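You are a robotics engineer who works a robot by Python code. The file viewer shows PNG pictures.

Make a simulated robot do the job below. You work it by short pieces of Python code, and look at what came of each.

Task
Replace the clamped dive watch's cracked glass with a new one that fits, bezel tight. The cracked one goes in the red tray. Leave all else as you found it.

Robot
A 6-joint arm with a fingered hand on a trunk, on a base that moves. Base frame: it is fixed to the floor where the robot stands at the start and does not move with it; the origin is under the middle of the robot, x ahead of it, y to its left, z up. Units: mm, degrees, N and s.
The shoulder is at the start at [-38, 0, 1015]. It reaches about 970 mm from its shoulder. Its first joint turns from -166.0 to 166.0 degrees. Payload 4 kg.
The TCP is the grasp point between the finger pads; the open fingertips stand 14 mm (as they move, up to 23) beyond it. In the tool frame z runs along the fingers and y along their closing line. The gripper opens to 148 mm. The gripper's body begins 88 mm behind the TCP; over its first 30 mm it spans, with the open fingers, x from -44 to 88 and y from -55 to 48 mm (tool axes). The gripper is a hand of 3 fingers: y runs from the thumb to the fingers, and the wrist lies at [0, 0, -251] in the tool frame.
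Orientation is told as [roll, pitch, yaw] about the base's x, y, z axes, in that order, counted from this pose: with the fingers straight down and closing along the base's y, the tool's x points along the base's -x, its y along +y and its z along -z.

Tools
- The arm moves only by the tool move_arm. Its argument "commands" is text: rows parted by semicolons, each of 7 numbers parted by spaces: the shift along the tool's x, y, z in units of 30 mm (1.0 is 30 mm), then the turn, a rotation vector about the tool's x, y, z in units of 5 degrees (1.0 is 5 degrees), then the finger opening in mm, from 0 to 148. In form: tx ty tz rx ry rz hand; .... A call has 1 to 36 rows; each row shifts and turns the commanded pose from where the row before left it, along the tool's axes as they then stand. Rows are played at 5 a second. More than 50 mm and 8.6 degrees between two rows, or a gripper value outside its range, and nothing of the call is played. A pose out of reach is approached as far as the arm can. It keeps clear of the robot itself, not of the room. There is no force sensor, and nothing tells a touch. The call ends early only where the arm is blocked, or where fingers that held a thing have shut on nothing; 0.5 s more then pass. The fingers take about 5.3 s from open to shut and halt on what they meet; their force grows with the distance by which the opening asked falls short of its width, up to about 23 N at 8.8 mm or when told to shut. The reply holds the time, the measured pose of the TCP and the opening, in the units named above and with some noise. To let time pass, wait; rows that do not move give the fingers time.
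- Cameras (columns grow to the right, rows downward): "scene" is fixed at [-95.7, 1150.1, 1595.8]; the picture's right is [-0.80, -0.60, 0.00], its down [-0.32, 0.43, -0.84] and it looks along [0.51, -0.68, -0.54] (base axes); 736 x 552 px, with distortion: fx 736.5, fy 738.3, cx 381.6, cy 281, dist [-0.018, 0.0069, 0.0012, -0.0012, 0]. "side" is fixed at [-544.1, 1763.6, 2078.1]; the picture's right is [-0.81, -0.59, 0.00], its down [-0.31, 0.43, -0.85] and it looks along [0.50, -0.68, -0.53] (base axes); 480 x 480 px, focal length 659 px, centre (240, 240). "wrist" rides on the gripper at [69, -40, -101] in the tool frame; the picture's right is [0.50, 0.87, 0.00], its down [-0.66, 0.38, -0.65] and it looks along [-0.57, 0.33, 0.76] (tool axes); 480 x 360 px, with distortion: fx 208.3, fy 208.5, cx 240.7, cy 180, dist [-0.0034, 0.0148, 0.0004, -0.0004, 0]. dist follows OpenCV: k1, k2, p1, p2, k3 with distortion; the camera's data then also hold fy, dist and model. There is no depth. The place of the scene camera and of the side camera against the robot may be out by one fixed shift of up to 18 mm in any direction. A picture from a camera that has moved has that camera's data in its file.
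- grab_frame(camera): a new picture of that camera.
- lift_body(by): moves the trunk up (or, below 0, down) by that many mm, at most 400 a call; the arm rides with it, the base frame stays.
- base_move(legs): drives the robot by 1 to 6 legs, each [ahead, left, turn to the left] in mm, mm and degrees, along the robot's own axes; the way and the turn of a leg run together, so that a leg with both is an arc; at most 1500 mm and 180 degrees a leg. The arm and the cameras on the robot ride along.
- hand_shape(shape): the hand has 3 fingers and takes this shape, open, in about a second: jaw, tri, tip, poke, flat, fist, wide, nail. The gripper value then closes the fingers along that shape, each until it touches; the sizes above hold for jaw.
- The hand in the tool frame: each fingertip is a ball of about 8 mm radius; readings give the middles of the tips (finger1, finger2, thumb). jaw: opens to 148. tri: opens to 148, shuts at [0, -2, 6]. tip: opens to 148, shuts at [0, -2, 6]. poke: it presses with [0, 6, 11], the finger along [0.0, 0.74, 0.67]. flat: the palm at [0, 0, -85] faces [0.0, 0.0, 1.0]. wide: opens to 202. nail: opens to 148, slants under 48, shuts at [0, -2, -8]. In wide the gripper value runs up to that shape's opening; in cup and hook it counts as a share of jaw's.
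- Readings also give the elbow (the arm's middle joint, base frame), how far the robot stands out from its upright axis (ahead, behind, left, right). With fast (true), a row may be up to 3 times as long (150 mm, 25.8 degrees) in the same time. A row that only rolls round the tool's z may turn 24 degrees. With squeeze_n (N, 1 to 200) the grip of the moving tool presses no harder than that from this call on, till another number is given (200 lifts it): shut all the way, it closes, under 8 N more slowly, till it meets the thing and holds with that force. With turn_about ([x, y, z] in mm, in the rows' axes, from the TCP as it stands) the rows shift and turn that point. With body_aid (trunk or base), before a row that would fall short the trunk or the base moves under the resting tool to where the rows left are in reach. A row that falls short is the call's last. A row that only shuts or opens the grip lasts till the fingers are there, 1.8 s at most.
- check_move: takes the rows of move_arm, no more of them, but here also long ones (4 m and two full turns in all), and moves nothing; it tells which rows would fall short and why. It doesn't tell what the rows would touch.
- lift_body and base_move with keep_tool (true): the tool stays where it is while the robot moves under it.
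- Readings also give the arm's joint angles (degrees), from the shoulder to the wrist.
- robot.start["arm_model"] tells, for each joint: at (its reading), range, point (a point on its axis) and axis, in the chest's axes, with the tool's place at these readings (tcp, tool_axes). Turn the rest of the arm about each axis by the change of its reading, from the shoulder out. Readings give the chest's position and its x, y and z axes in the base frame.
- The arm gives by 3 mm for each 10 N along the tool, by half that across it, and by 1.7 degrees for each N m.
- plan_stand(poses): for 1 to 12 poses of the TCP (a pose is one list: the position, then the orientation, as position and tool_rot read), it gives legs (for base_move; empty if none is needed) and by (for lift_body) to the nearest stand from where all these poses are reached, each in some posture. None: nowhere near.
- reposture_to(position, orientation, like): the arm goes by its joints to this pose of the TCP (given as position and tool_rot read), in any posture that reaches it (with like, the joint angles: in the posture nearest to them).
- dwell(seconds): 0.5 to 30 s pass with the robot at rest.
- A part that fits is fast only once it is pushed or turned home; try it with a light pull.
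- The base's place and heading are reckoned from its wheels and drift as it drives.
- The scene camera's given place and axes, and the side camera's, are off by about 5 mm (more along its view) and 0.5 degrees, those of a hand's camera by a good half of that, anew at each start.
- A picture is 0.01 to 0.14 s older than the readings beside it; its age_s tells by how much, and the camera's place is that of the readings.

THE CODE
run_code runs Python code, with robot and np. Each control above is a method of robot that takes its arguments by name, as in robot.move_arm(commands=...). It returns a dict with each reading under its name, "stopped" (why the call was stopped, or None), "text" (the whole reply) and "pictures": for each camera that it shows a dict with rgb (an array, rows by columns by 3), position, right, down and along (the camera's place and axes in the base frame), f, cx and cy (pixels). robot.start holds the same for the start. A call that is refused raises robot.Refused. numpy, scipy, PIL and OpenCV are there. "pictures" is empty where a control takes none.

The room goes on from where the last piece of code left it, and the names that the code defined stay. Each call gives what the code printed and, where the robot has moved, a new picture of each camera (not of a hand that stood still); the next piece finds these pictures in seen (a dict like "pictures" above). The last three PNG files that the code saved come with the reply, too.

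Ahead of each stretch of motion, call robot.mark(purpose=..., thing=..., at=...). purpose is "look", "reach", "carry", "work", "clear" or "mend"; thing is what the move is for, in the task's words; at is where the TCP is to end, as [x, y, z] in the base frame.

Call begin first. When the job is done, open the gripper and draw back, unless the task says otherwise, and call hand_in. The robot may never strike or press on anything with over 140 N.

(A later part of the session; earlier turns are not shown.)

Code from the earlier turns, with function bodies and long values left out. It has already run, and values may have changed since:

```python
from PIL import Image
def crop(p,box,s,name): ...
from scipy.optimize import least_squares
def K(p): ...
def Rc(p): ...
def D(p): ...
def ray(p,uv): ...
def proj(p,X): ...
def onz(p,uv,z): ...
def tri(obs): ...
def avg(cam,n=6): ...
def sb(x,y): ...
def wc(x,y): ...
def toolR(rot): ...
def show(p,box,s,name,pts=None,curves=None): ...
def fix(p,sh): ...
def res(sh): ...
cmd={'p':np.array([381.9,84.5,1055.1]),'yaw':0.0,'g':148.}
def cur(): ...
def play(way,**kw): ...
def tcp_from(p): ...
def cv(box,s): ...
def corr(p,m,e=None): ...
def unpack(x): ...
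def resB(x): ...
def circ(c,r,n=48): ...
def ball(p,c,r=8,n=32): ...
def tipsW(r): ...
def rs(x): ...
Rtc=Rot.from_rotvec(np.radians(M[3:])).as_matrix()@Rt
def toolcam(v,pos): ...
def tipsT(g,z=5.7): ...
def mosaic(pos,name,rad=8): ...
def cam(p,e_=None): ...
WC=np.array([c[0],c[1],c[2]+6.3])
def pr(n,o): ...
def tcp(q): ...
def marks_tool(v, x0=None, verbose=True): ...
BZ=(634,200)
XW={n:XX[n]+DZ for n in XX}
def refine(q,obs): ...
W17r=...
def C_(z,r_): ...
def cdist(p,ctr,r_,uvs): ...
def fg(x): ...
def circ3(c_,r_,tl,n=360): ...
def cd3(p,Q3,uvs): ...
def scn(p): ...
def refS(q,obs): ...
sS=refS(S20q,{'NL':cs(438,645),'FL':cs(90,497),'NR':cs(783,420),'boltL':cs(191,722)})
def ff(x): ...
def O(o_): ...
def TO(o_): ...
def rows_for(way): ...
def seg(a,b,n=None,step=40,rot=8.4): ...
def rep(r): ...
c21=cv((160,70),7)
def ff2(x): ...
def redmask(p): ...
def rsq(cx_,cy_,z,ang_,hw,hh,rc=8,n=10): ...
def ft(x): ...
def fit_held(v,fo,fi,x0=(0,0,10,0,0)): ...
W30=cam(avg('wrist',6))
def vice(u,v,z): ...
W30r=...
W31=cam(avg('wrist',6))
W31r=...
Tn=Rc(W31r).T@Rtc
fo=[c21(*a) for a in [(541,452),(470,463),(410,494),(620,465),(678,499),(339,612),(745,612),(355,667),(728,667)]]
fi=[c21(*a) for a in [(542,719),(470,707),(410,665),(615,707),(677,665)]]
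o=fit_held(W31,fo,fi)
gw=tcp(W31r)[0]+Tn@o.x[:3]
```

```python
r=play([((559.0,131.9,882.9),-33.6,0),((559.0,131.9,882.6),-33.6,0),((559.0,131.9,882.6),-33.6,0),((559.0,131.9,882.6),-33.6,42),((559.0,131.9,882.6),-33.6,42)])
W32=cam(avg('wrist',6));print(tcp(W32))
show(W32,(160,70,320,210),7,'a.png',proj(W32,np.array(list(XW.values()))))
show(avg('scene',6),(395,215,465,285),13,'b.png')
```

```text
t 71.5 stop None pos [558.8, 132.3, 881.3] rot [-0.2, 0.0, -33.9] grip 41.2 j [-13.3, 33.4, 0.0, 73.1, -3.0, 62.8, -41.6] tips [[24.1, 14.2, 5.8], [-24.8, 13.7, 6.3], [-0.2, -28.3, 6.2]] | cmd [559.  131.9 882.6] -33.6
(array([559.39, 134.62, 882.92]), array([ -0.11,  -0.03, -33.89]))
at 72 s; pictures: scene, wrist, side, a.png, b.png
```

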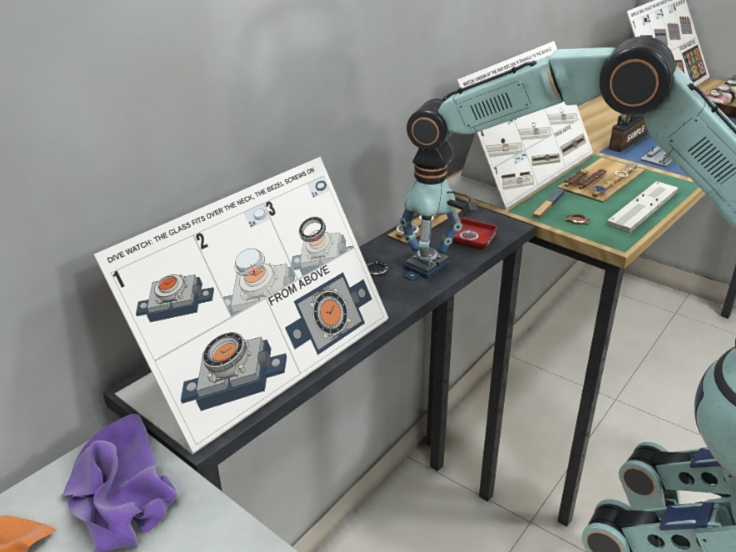

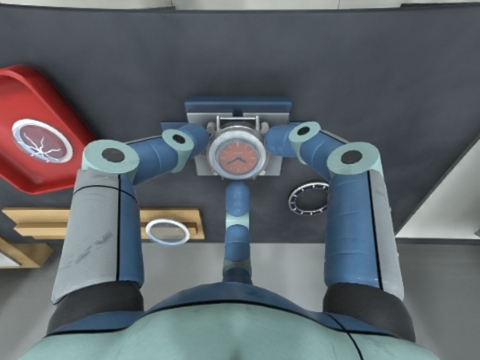

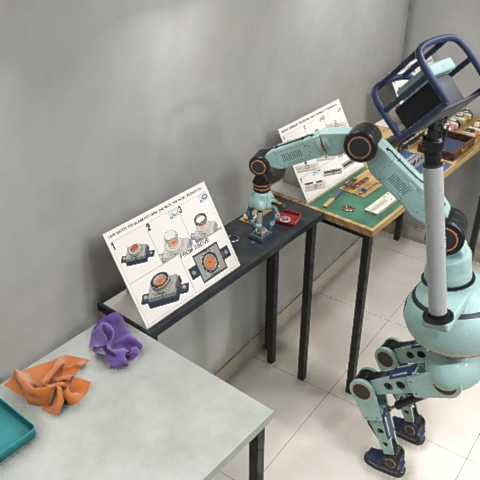

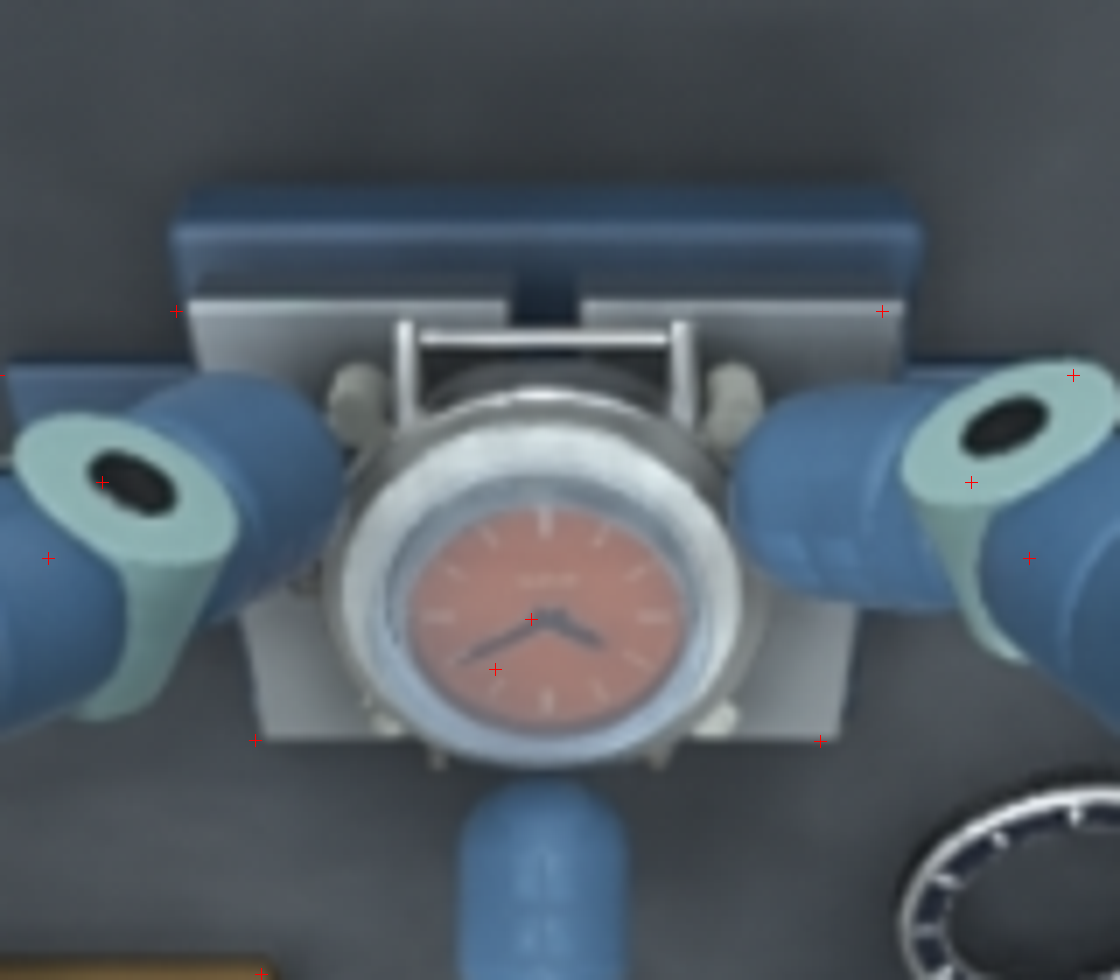

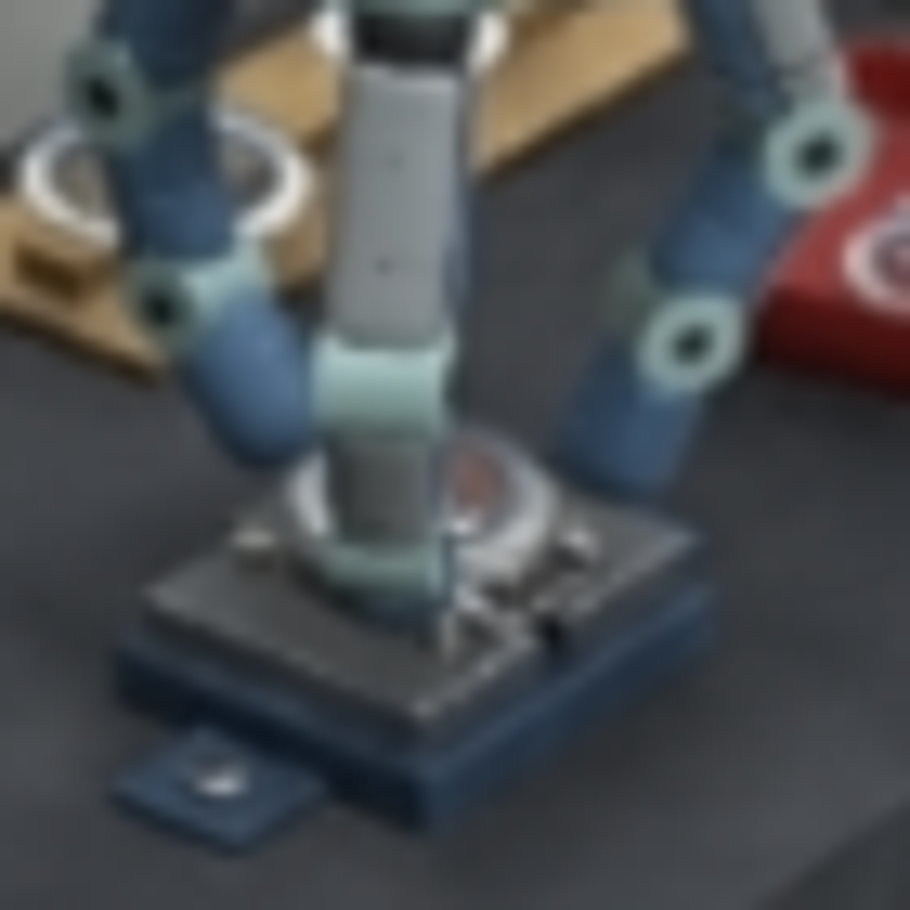

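```python
W32r=refine(W32,{'NR':c21(186,300),'NL':c21(904,301),'FR':c21(264,740),'FL':c21(838,739),'tRn':c21(5,370),'pin':c21(547,618)})
print(tcp(W32r))
fo=[c21(*a) for a in [(542,422),(450,440),(375,500),(630,441),(708,502),(341,595),(743,597),(360,665),(722,665)]]
o=least_squares(lambda x:cd3(W32r,circ3(x,19.4,[0,0]),fo),[562,133,870]);print(o.x,o.x[:2]-WC[:2],o.fun.std())
o=least_squares(lambda x:cd3(W32r,circ3([*x,869.5],19.4,[0,0]),fo),[562,133]);print(o.x,o.x[:2]-WC[:2],o.fun.std())
show(W32r,(195,115,280,190),12,'a.png',None,[proj(W32r,C_(869.4,19.4)),proj(W32r,C_(869.2,22)),proj(W32r,C_(876,16.4))])
show(W17r,(200,100,275,170),13,'b.png',None,[proj(W17r,C_(869.4,19.4)),proj(W17r,C_(869.2,22)),proj(W17r,C_(876,16.4))])
```

```text
refine [ 1.44 -1.41 -1.51  0.    0.07 -0.01] 1.885057457472699
(array([560.82, 133.05, 881.42]), array([ -0.15,  -0.05, -33.95]))
[561.97 133.18 870.39] [ 0.21 -0.5 ] 0.21624774293035337
[562.43 133.12] [ 0.67 -0.56] 0.23591934821854926
at 72 s; pictures: a.png, b.png
```

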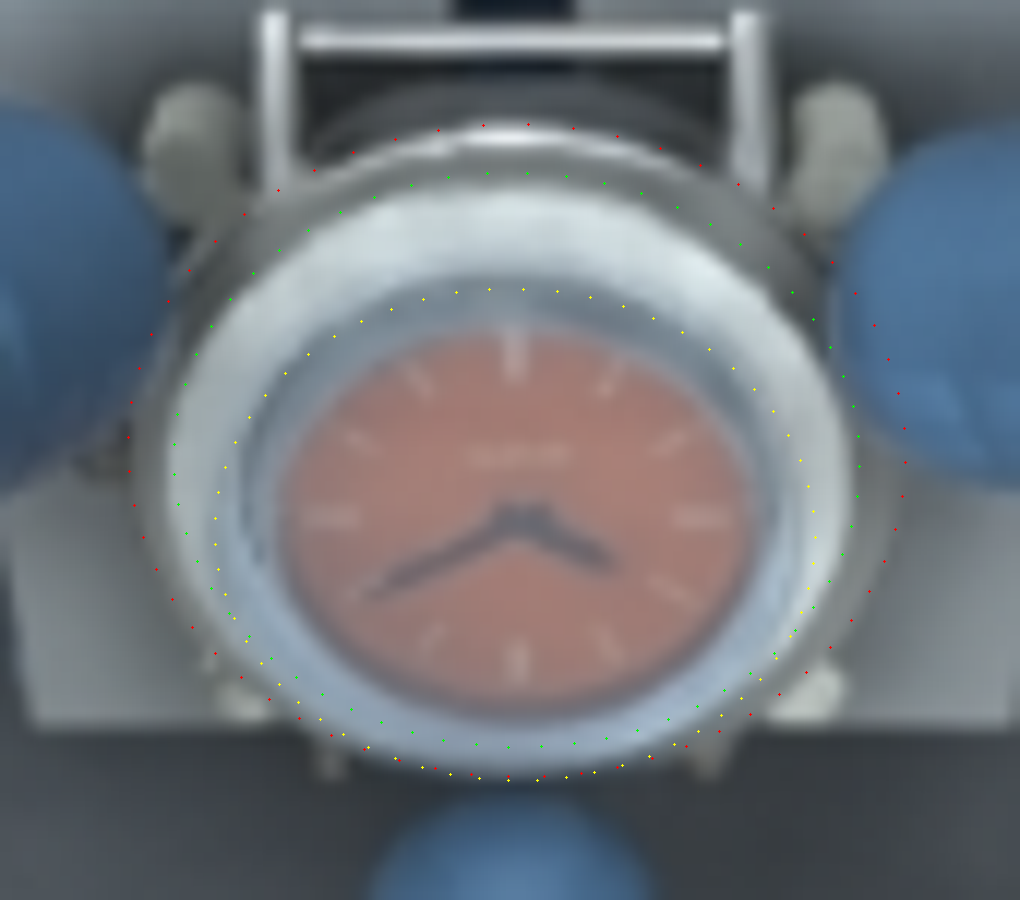

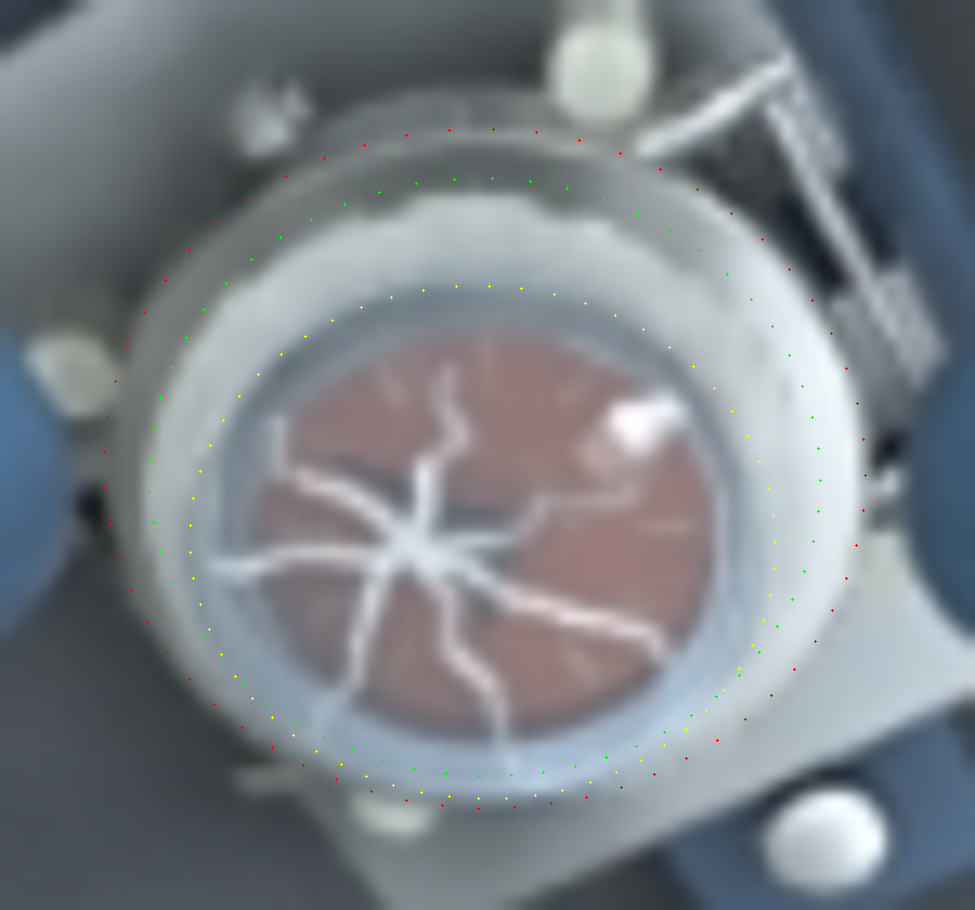

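```python
XY=(560.1,132.3)
robot.mark(purpose='work',thing='new glass',at=[561,133,889])
r=play([((559.6,132.1,889),-33.6,42),((*XY,895),-33.6,36),((*XY,895),-33.6,12),((*XY,891),-33.6,12),((*XY,889),-33.6,12),((*XY,887.5),-33.6,12)])
W33=cam(avg('wrist',4));print(tcp(W33))
show(W33,(160,70,320,210),6,'b.png')
robot.mark(purpose='reach',thing='bezel',at=[*BZ,855])
ps=[(*XY,895),(562,134,902),(567,139,906),(574,145,908),(582,152,908),(590,159,907),(598,167,905),(606,174,902),(614,181,898),(621,188,893),(627,193,887),(631,197,881),(633,199,875),(633.3,199.8,869),(633.3,199.8,864)]
ys=np.r_[-33.6,np.linspace(-25.4,85,14)]
r=play([(p_,float(y),12 if i==0 else 56) for i,(p_,y) in enumerate(zip(ps,ys))])
W34=cam(avg('wrist',5));print(tcp(W34),marks_tool(W34,17))
show(W34,(160,70,320,210),6,'a.png')
show(avg('scene',6),(345,205,465,295),9,'c.png')
```

```text
t 73.9 stop None pos [561.1, 131.7, 891.6] rot [-0.1, -0.1, -33.9] grip 12.1 j [-13.3, 32.8, 0.0, 72.5, -3.1, 63.9, -41.7] tips [[10.7, 5.8, 4.8], [-10.7, 5.8, 4.8], [-0.6, -13.2, 4.9]] | cmd [560.1 132.3 887.5] -33.6
(array([560.6 , 133.4 , 892.49]), array([  0.08,  -0.24, -33.89]))
t 77.3 stop None pos [632.9, 199.7, 862.9] rot [0.2, 0.3, 84.8] grip 56.4 j [-17.4, 54.3, 0.0, 35.7, -3.4, 79.8, -157.2] tips [[30.6, 18.9, 5.8], [-31.8, 18.3, 5.5], [0.5, -35.7, 5.7]] | cmd [633.3 199.8 864. ] 85.0
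(array([633.53, 200.22, 863.85]), array([ 0.24,  0.23, 84.97])) (array([ 0.5 , -0.48, 16.74, 19.23]), np.float64(-84.05926446018557))
at 77 s; pictures: scene, wrist, side, b.png, a.png, c.png
```

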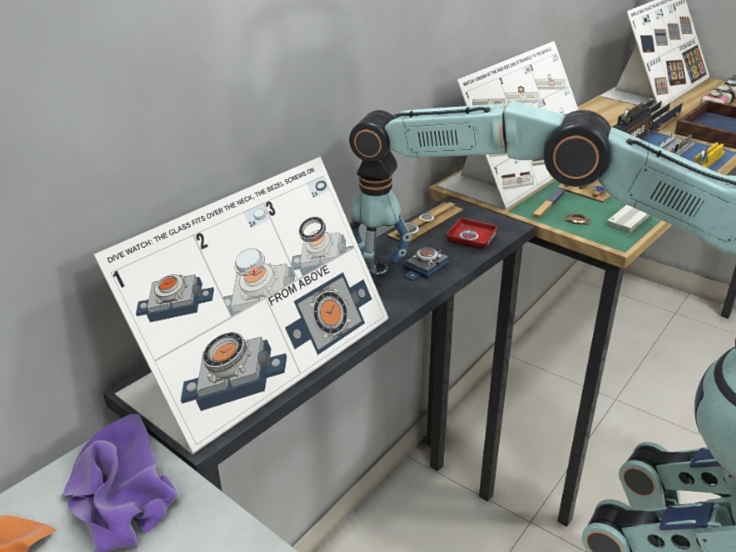

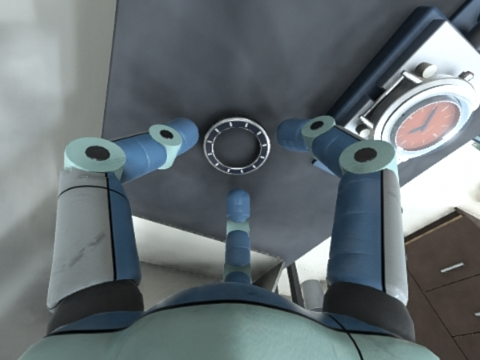

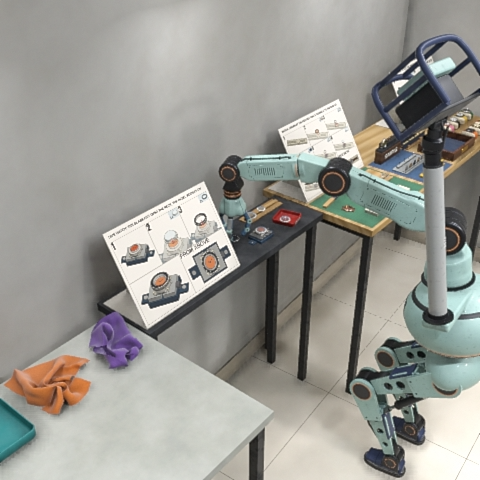

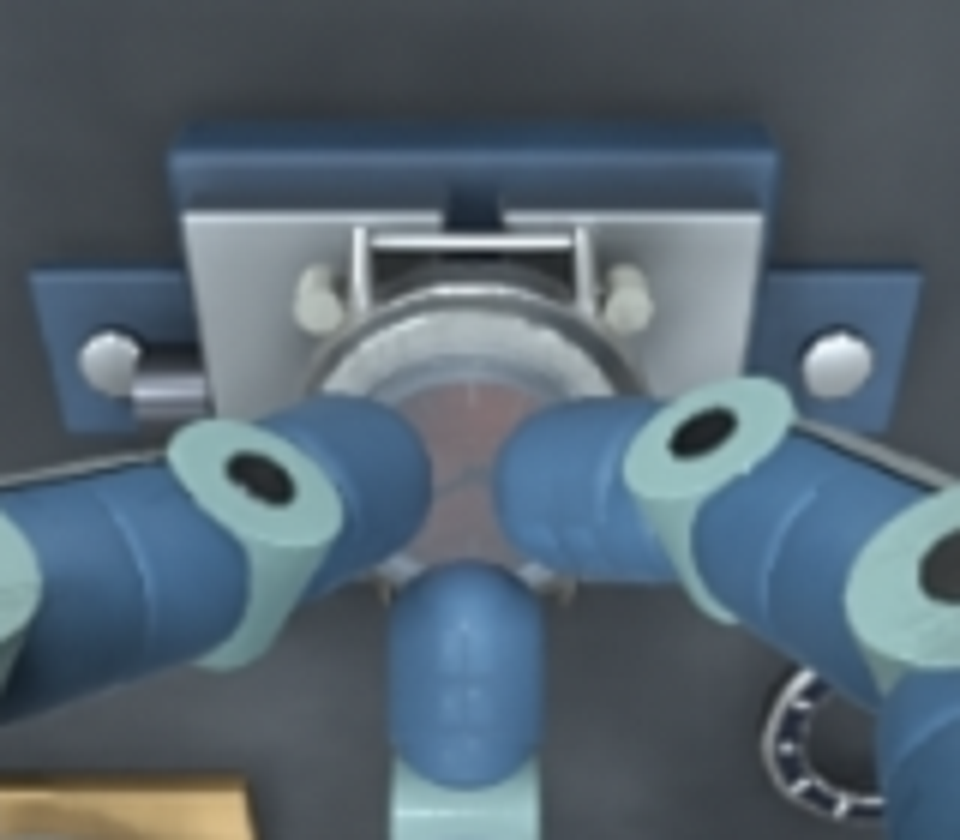

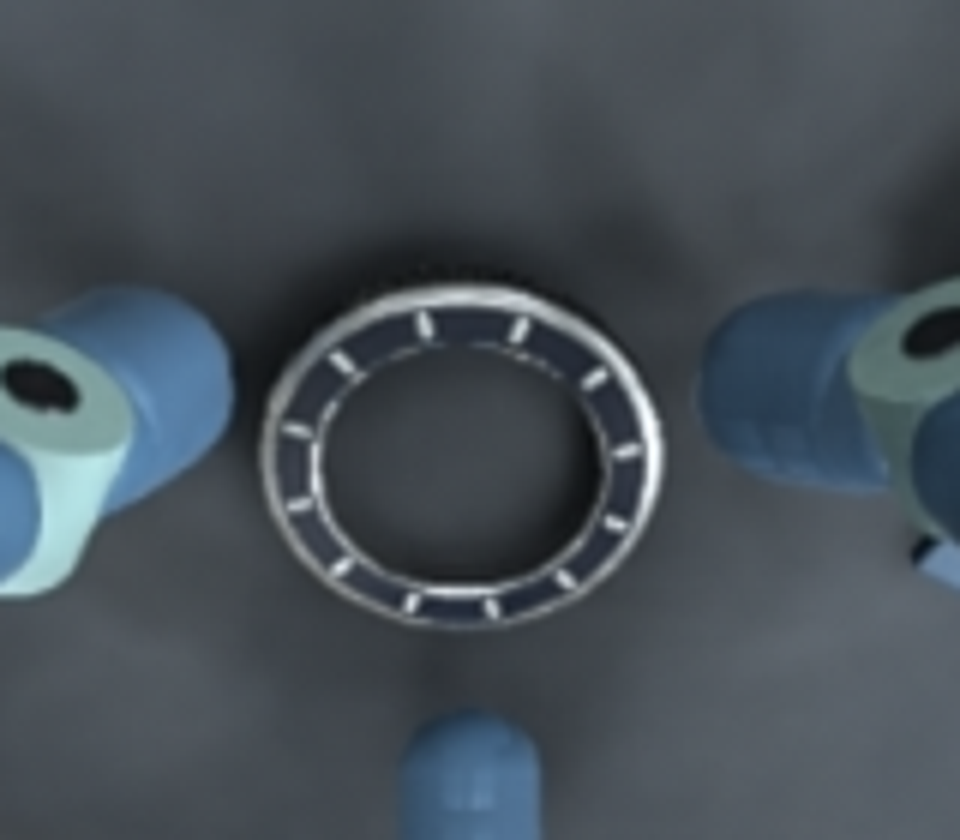

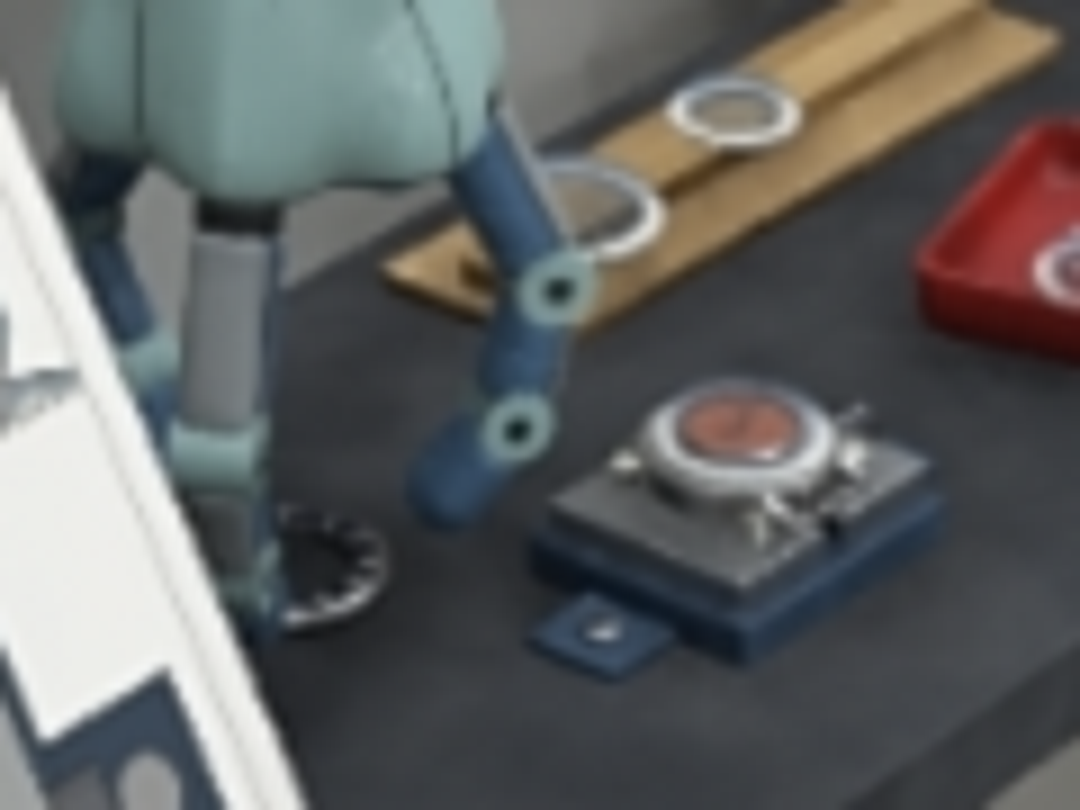

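```python
B2=(633.7,199.3)
r=play([((*B2,858),85,52),((*B2,855),85,52),((*B2,855),85,52),((*B2,855),85,0),((*B2,855),85,0),((*B2,855),85,0)],squeeze_n=6)
W35=cam(avg('wrist',4));print(tcp(W35),marks_tool(W35,8))
show(W35,(160,70,320,210),6,'a.png')
robot.mark(purpose='carry',thing='bezel',at=[561,133,888])
r=play([((*B2,z),85,0) for z in (856,857.2,859,862)])
W36=cam(avg('wrist',4));print(tcp(W36),marks_tool(W36,8))
show(W36,(160,70,320,210),6,'b.png')
```

```text
t 79.7 stop None pos [633.4, 198.9, 857.8] rot [0.2, 0.1, 84.7] grip 38.4 j [-17.3, 54.6, 0.0, 36.1, -3.3, 79.0, -157.1] tips [[20.8, 11.4, 3.7], [-22.1, 12.6, 4.4], [0.6, -21.7, 3.8]] | cmd [633.7 199.3 855. ] 85
(array([634.97, 199.81, 859.08]), array([ 0.22,  0.11, 84.67])) (array([ 0.05,  0.42, 11.46, 18.84]), np.float64(-48.962162419391845))
t 80.9 stop None pos [633.7, 199.6, 860.3] rot [0.1, 0.1, 84.7] grip 36.4 j [-17.3, 54.3, 0.0, 36.0, -3.4, 79.3, -157.0] tips [[20.7, 10.7, 3.9], [-22.2, 11.6, 4.7], [0.0, -20.8, 5.3]] | cmd [633.7 199.3 862. ] 85
(array([635.5 , 201.3 , 862.77]), array([ 0.09,  0.13, 84.76])) (array([ 0.08, -0.09, 11.76, 19.26]), np.float64(-47.92704612184278))
at 81 s; pictures: scene, wrist, side, a.png, b.png
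```

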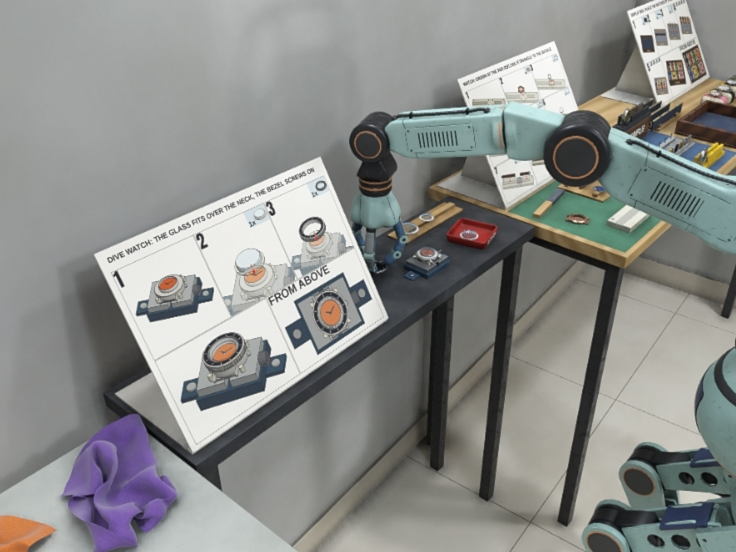

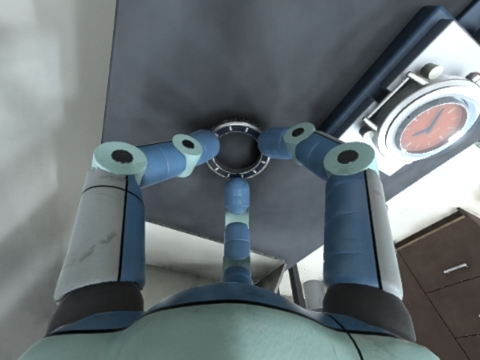

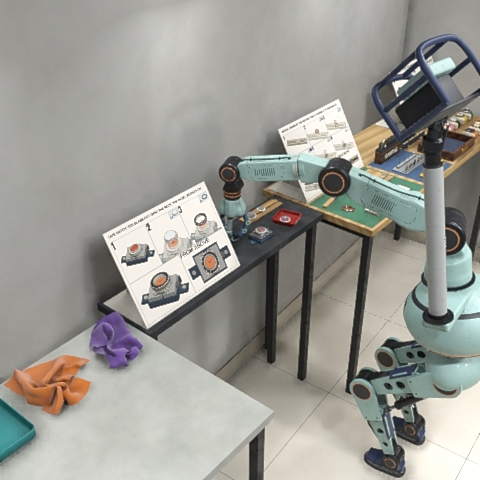

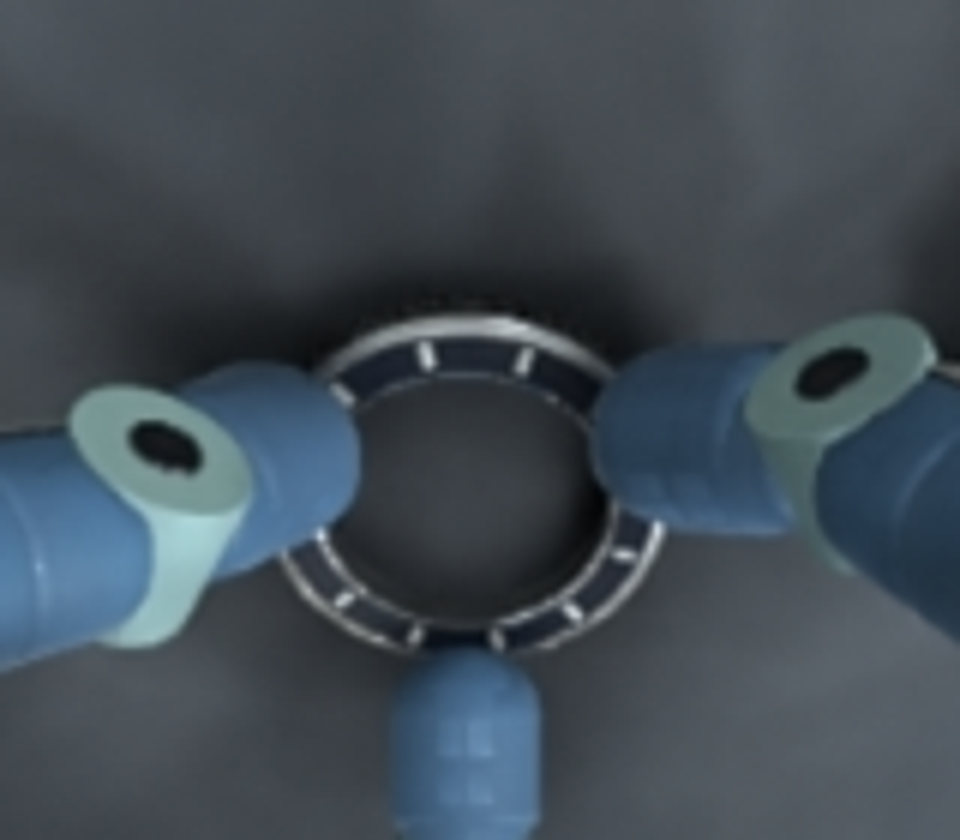

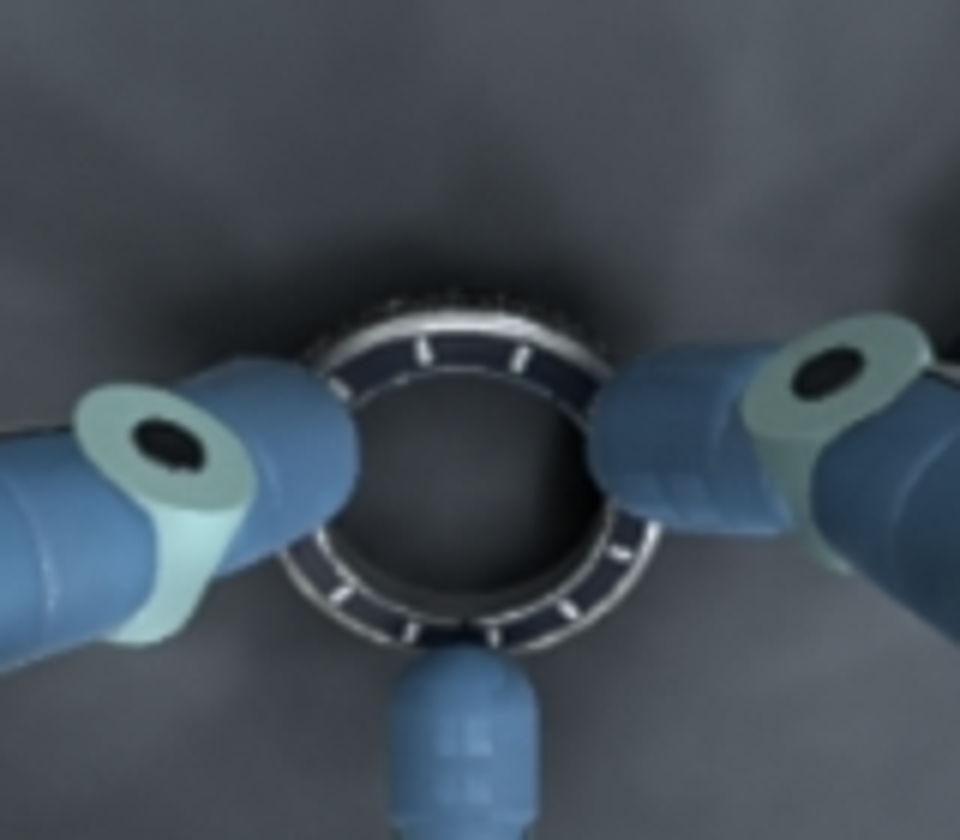

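```python
r=robot.dwell(seconds=1.5);rep(r)
W37=cam(avg('wrist',5));print(tcp(W37),marks_tool(W37,11))
show(W37,(175,100,305,200),8,'a.png')
S37=avg('scene',10);S37q=scn(S37);S37q['position']=S37q['position']+sS
show(S37q,(350,225,420,290),15,'b.png',None,[ball(S37q,t) for t in tcp(W37)[0]+np.array(r['fingertips'])@toolR(r['tool_rot']).T])
d=(W37['rgb'].astype(float)-W35['rgb'])
Image.fromarray(np.clip(128+2*d,0,255).astype(np.uint8)).resize((1200,900),Image.BICUBIC).save('c.png')
```

```text
t 82.4 stop None pos [633.8, 199.7, 860.4] rot [0.1, 0.1, 84.7] grip 36.4 j [-17.3, 54.3, 0.0, 36.0, -3.4, 79.3, -157.0] tips [[20.7, 10.7, 3.9], [-22.2, 11.6, 4.7], [0.0, -20.8, 5.3]] | cmd [633.7 199.3 862. ] 85
(array([635.51, 201.32, 862.87]), array([ 0.08,  0.12, 84.76])) (array([ 0.08, -0.09, 11.76, 19.26]), np.float64(-47.46315641899411))
at 82 s; pictures: scene, wrist, side, a.png, b.png, c.png
```

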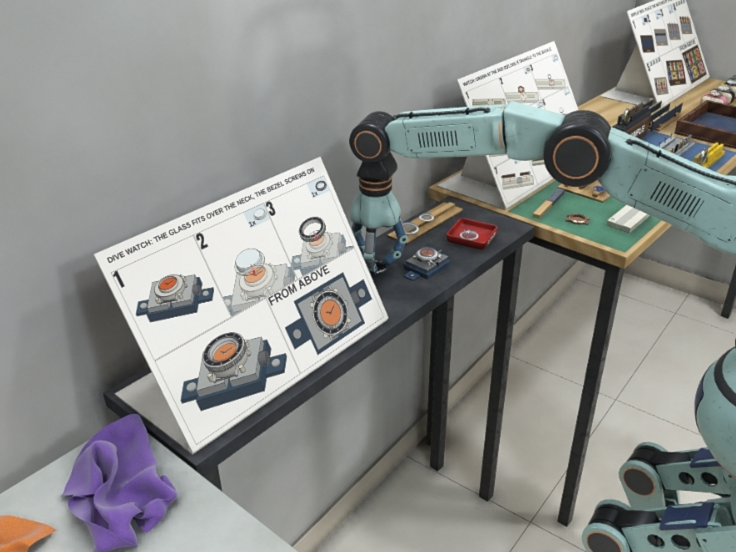

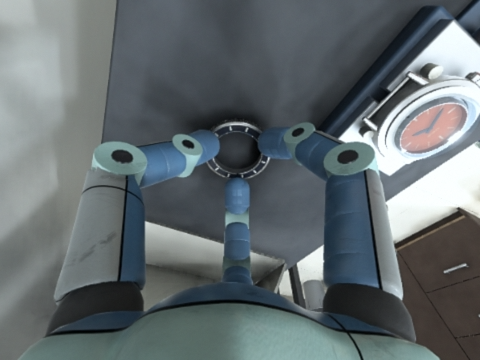

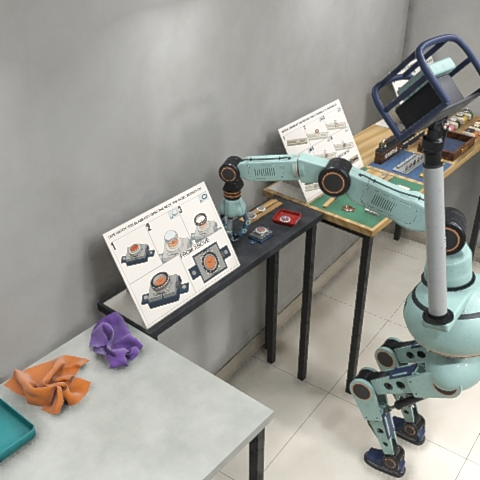

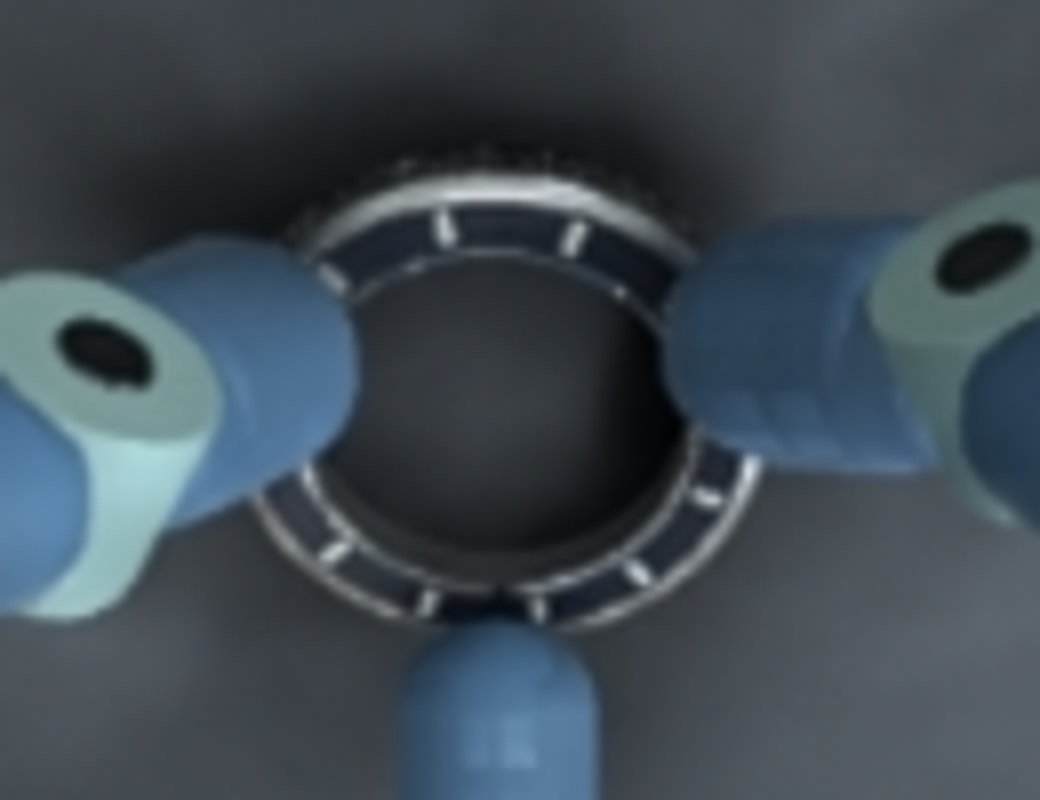

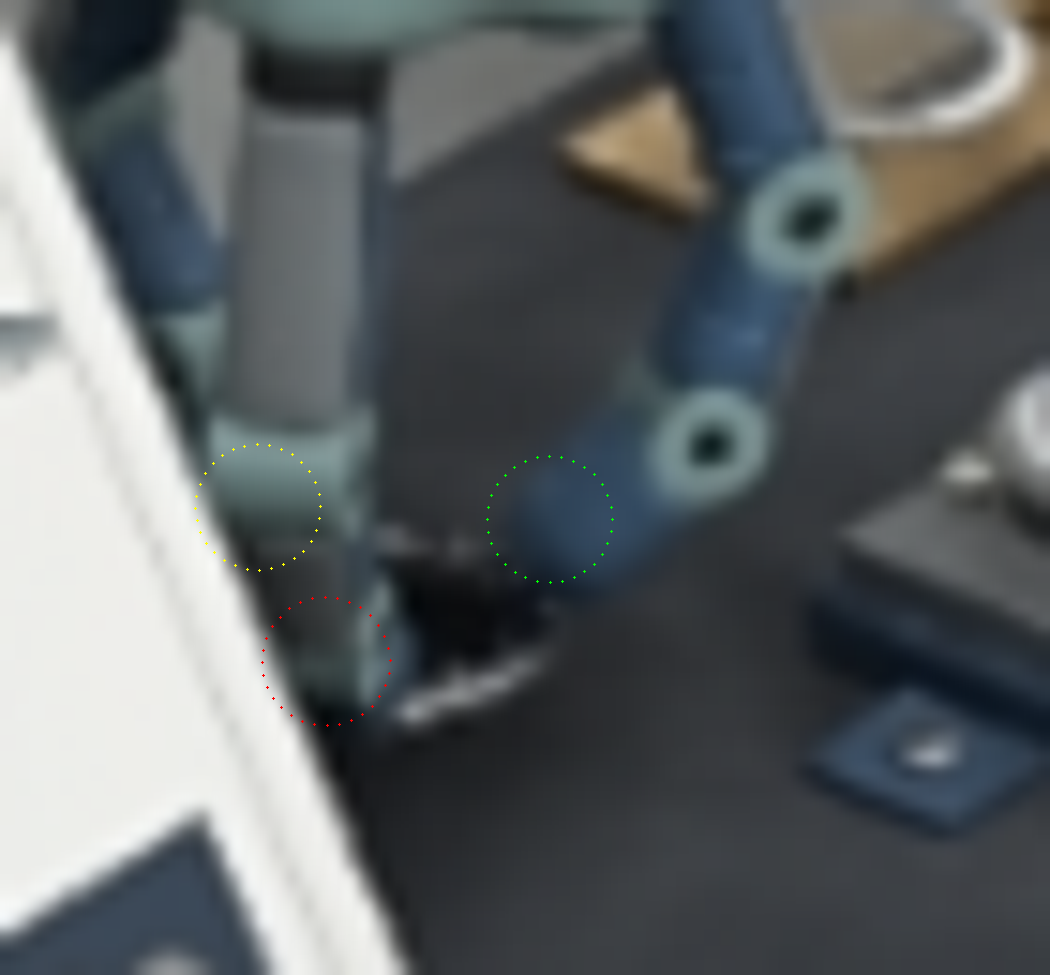

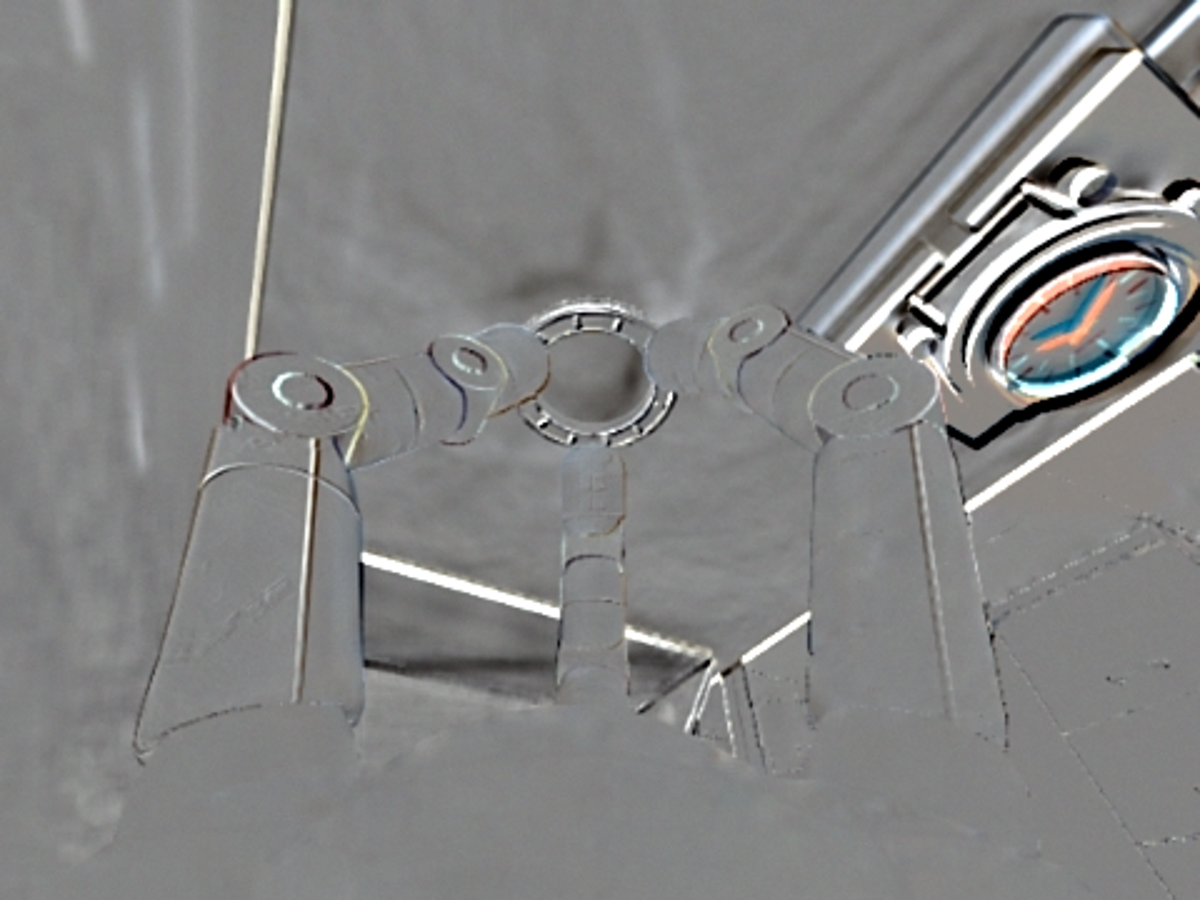

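```python
XY=(560.5,132.4)
ps=[(*B2,867),(633,198.5,876),(631,197,887),(626,192,897),(617,184,904),(605,173,907),(592,161,908),(580,150,908),(570,141,907),(563.5,135,905),(*XY,902.5),(*XY,900)]
r=play([(p_,85+6*min(1,(i+1)/10),0) for i,p_ in enumerate(ps)])
W38=cam(avg('wrist',6));print(tcp(W38),marks_tool(W38,11))
show(W38,(160,55,320,195),7,'a.png',proj(W38,np.array(list(XW.values()))))
show(avg('scene',6),(395,215,465,285),13,'b.png')
```

```text
t 85.1 stop None pos [561.7, 132.3, 899.9] rot [0.0, 0.3, 90.9] grip 36.4 j [-13.4, 32.6, 0.0, 71.3, -3.0, 65.5, -166.5] tips [[20.7, 10.7, 3.9], [-22.2, 11.6, 4.7], [0.0, -20.8, 5.3]] | cmd [560.5 132.4 900. ] 91
(array([561.77, 133.12, 900.12]), array([ 0.22,  0.32, 91.03])) (array([ 0.2 , -0.2 , 11.52, 19.27]), np.float64(-47.321866824591275))
at 85 s; pictures: scene, wrist, side, a.png, b.png
```

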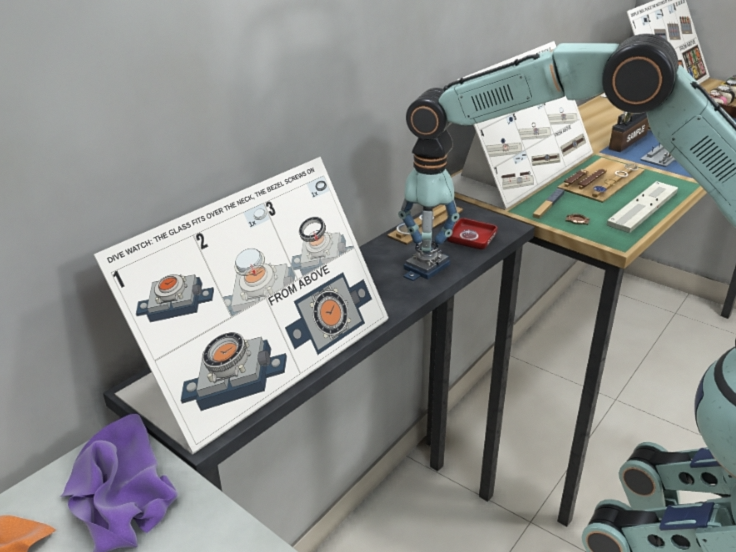

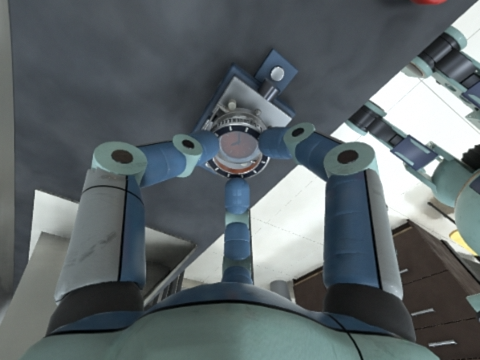

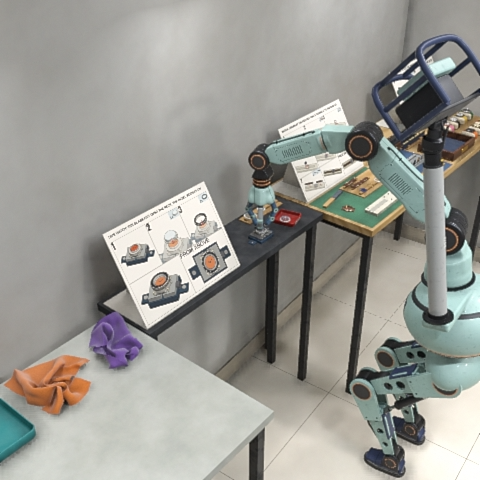

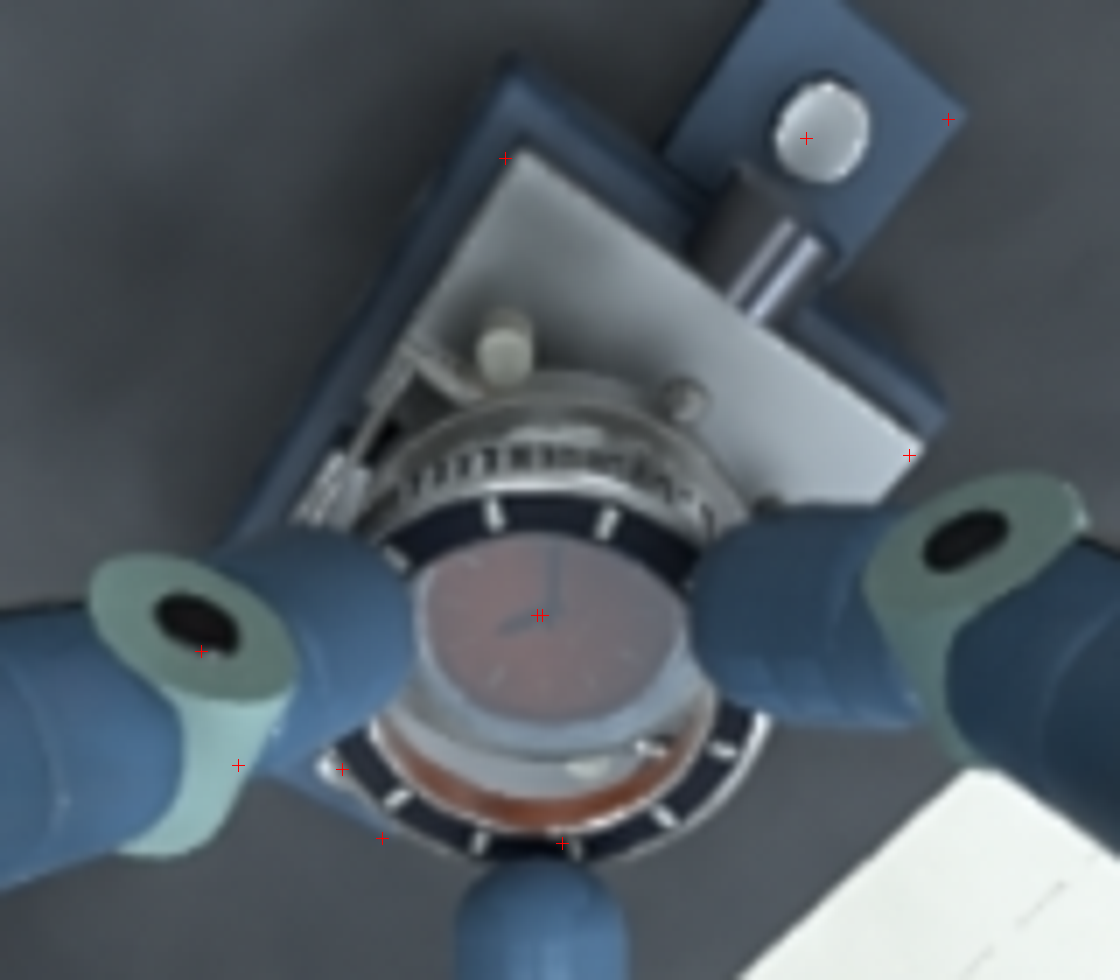

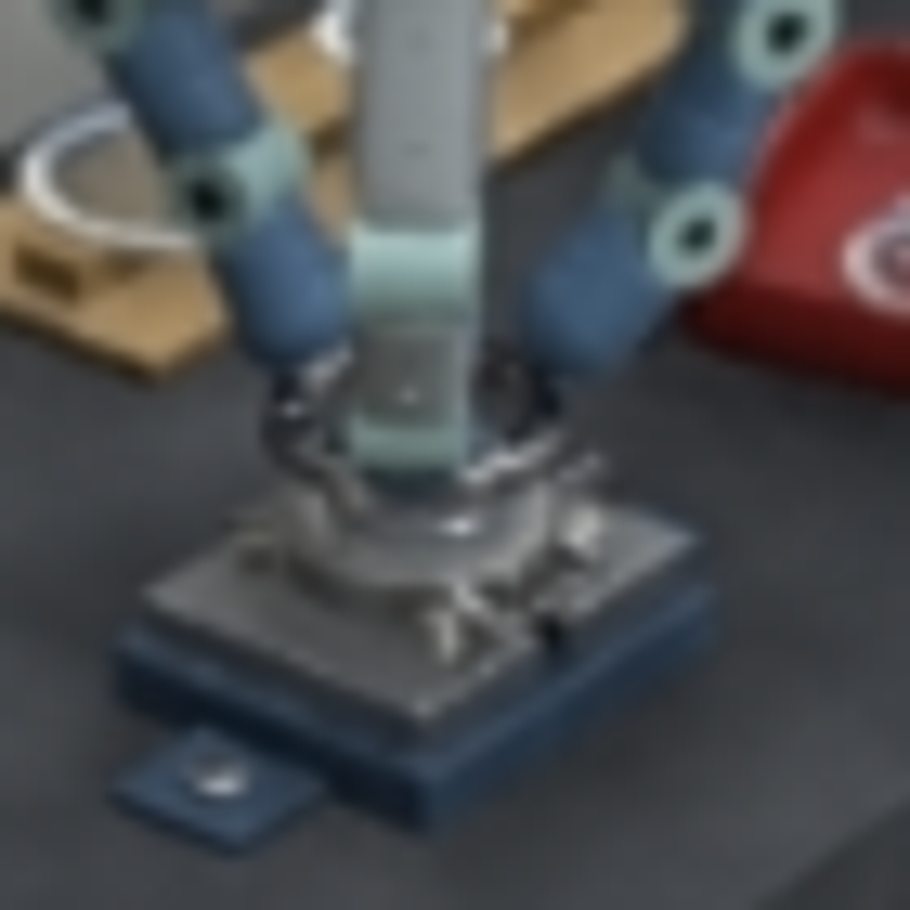

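```python
c38=cv((160,55),7)
W38r=refine(W38,{'FR':c38(523,148),'NR':c38(930,448),'boltR':c38(822,132),'tRn':c38(968,114),'pin':c38(552,612)})
Tn=Rc(W38r).T@Rtc;bw=tcp(W38r)[0]+Tn@np.array([.14,-.15,11.6]);print(tcp(W38r),bw,bw[:2]-WC[:2])
dxy=WC[:2]-bw[:2]
if np.linalg.norm(dxy)<3:
    XY=tuple(cmd['p'][:2]+dxy)
    r=play([((*XY,899),91,0),((*XY,896),91,0),((*XY,893),91,0),((*XY,891.3),91,0),((*XY,890.3),91,0)])
    W39=cam(avg('wrist',6));print(tcp(W39),marks_tool(W39,11))
    show(W39,(160,55,320,195),7,'a.png',proj(W39,np.array(list(XW.values()))))
    show(avg('scene',6),(395,215,465,285),13,'b.png')
```

```text
refine [ 0.8   1.4  -0.38  0.01  0.08  0.04] 1.7455691426642639
(array([562.73, 134.62, 899.75]), array([ 0.14,  0.28, 91.01])) [562.86 134.43 888.15] [1.09 0.75]
t 86.3 stop None pos [559.7, 132.4, 891.2] rot [0.0, 0.3, 90.8] grip 36.4 j [-13.3, 33.1, 0.0, 72.3, -3.1, 64.1, -166.5] tips [[20.7, 10.7, 3.9], [-22.2, 11.6, 4.7], [0.5, -22.6, 4.4]] | cmd [559.41 131.65 890.3 ] 91
(array([562.47, 133.9 , 890.56]), array([ 0.14,  0.33, 90.9 ])) (array([ 0.05, -0.06, 11.99, 19.05]), np.float64(-48.008349590585425))
at 86 s; pictures: scene, wrist, side, a.png, b.png
```

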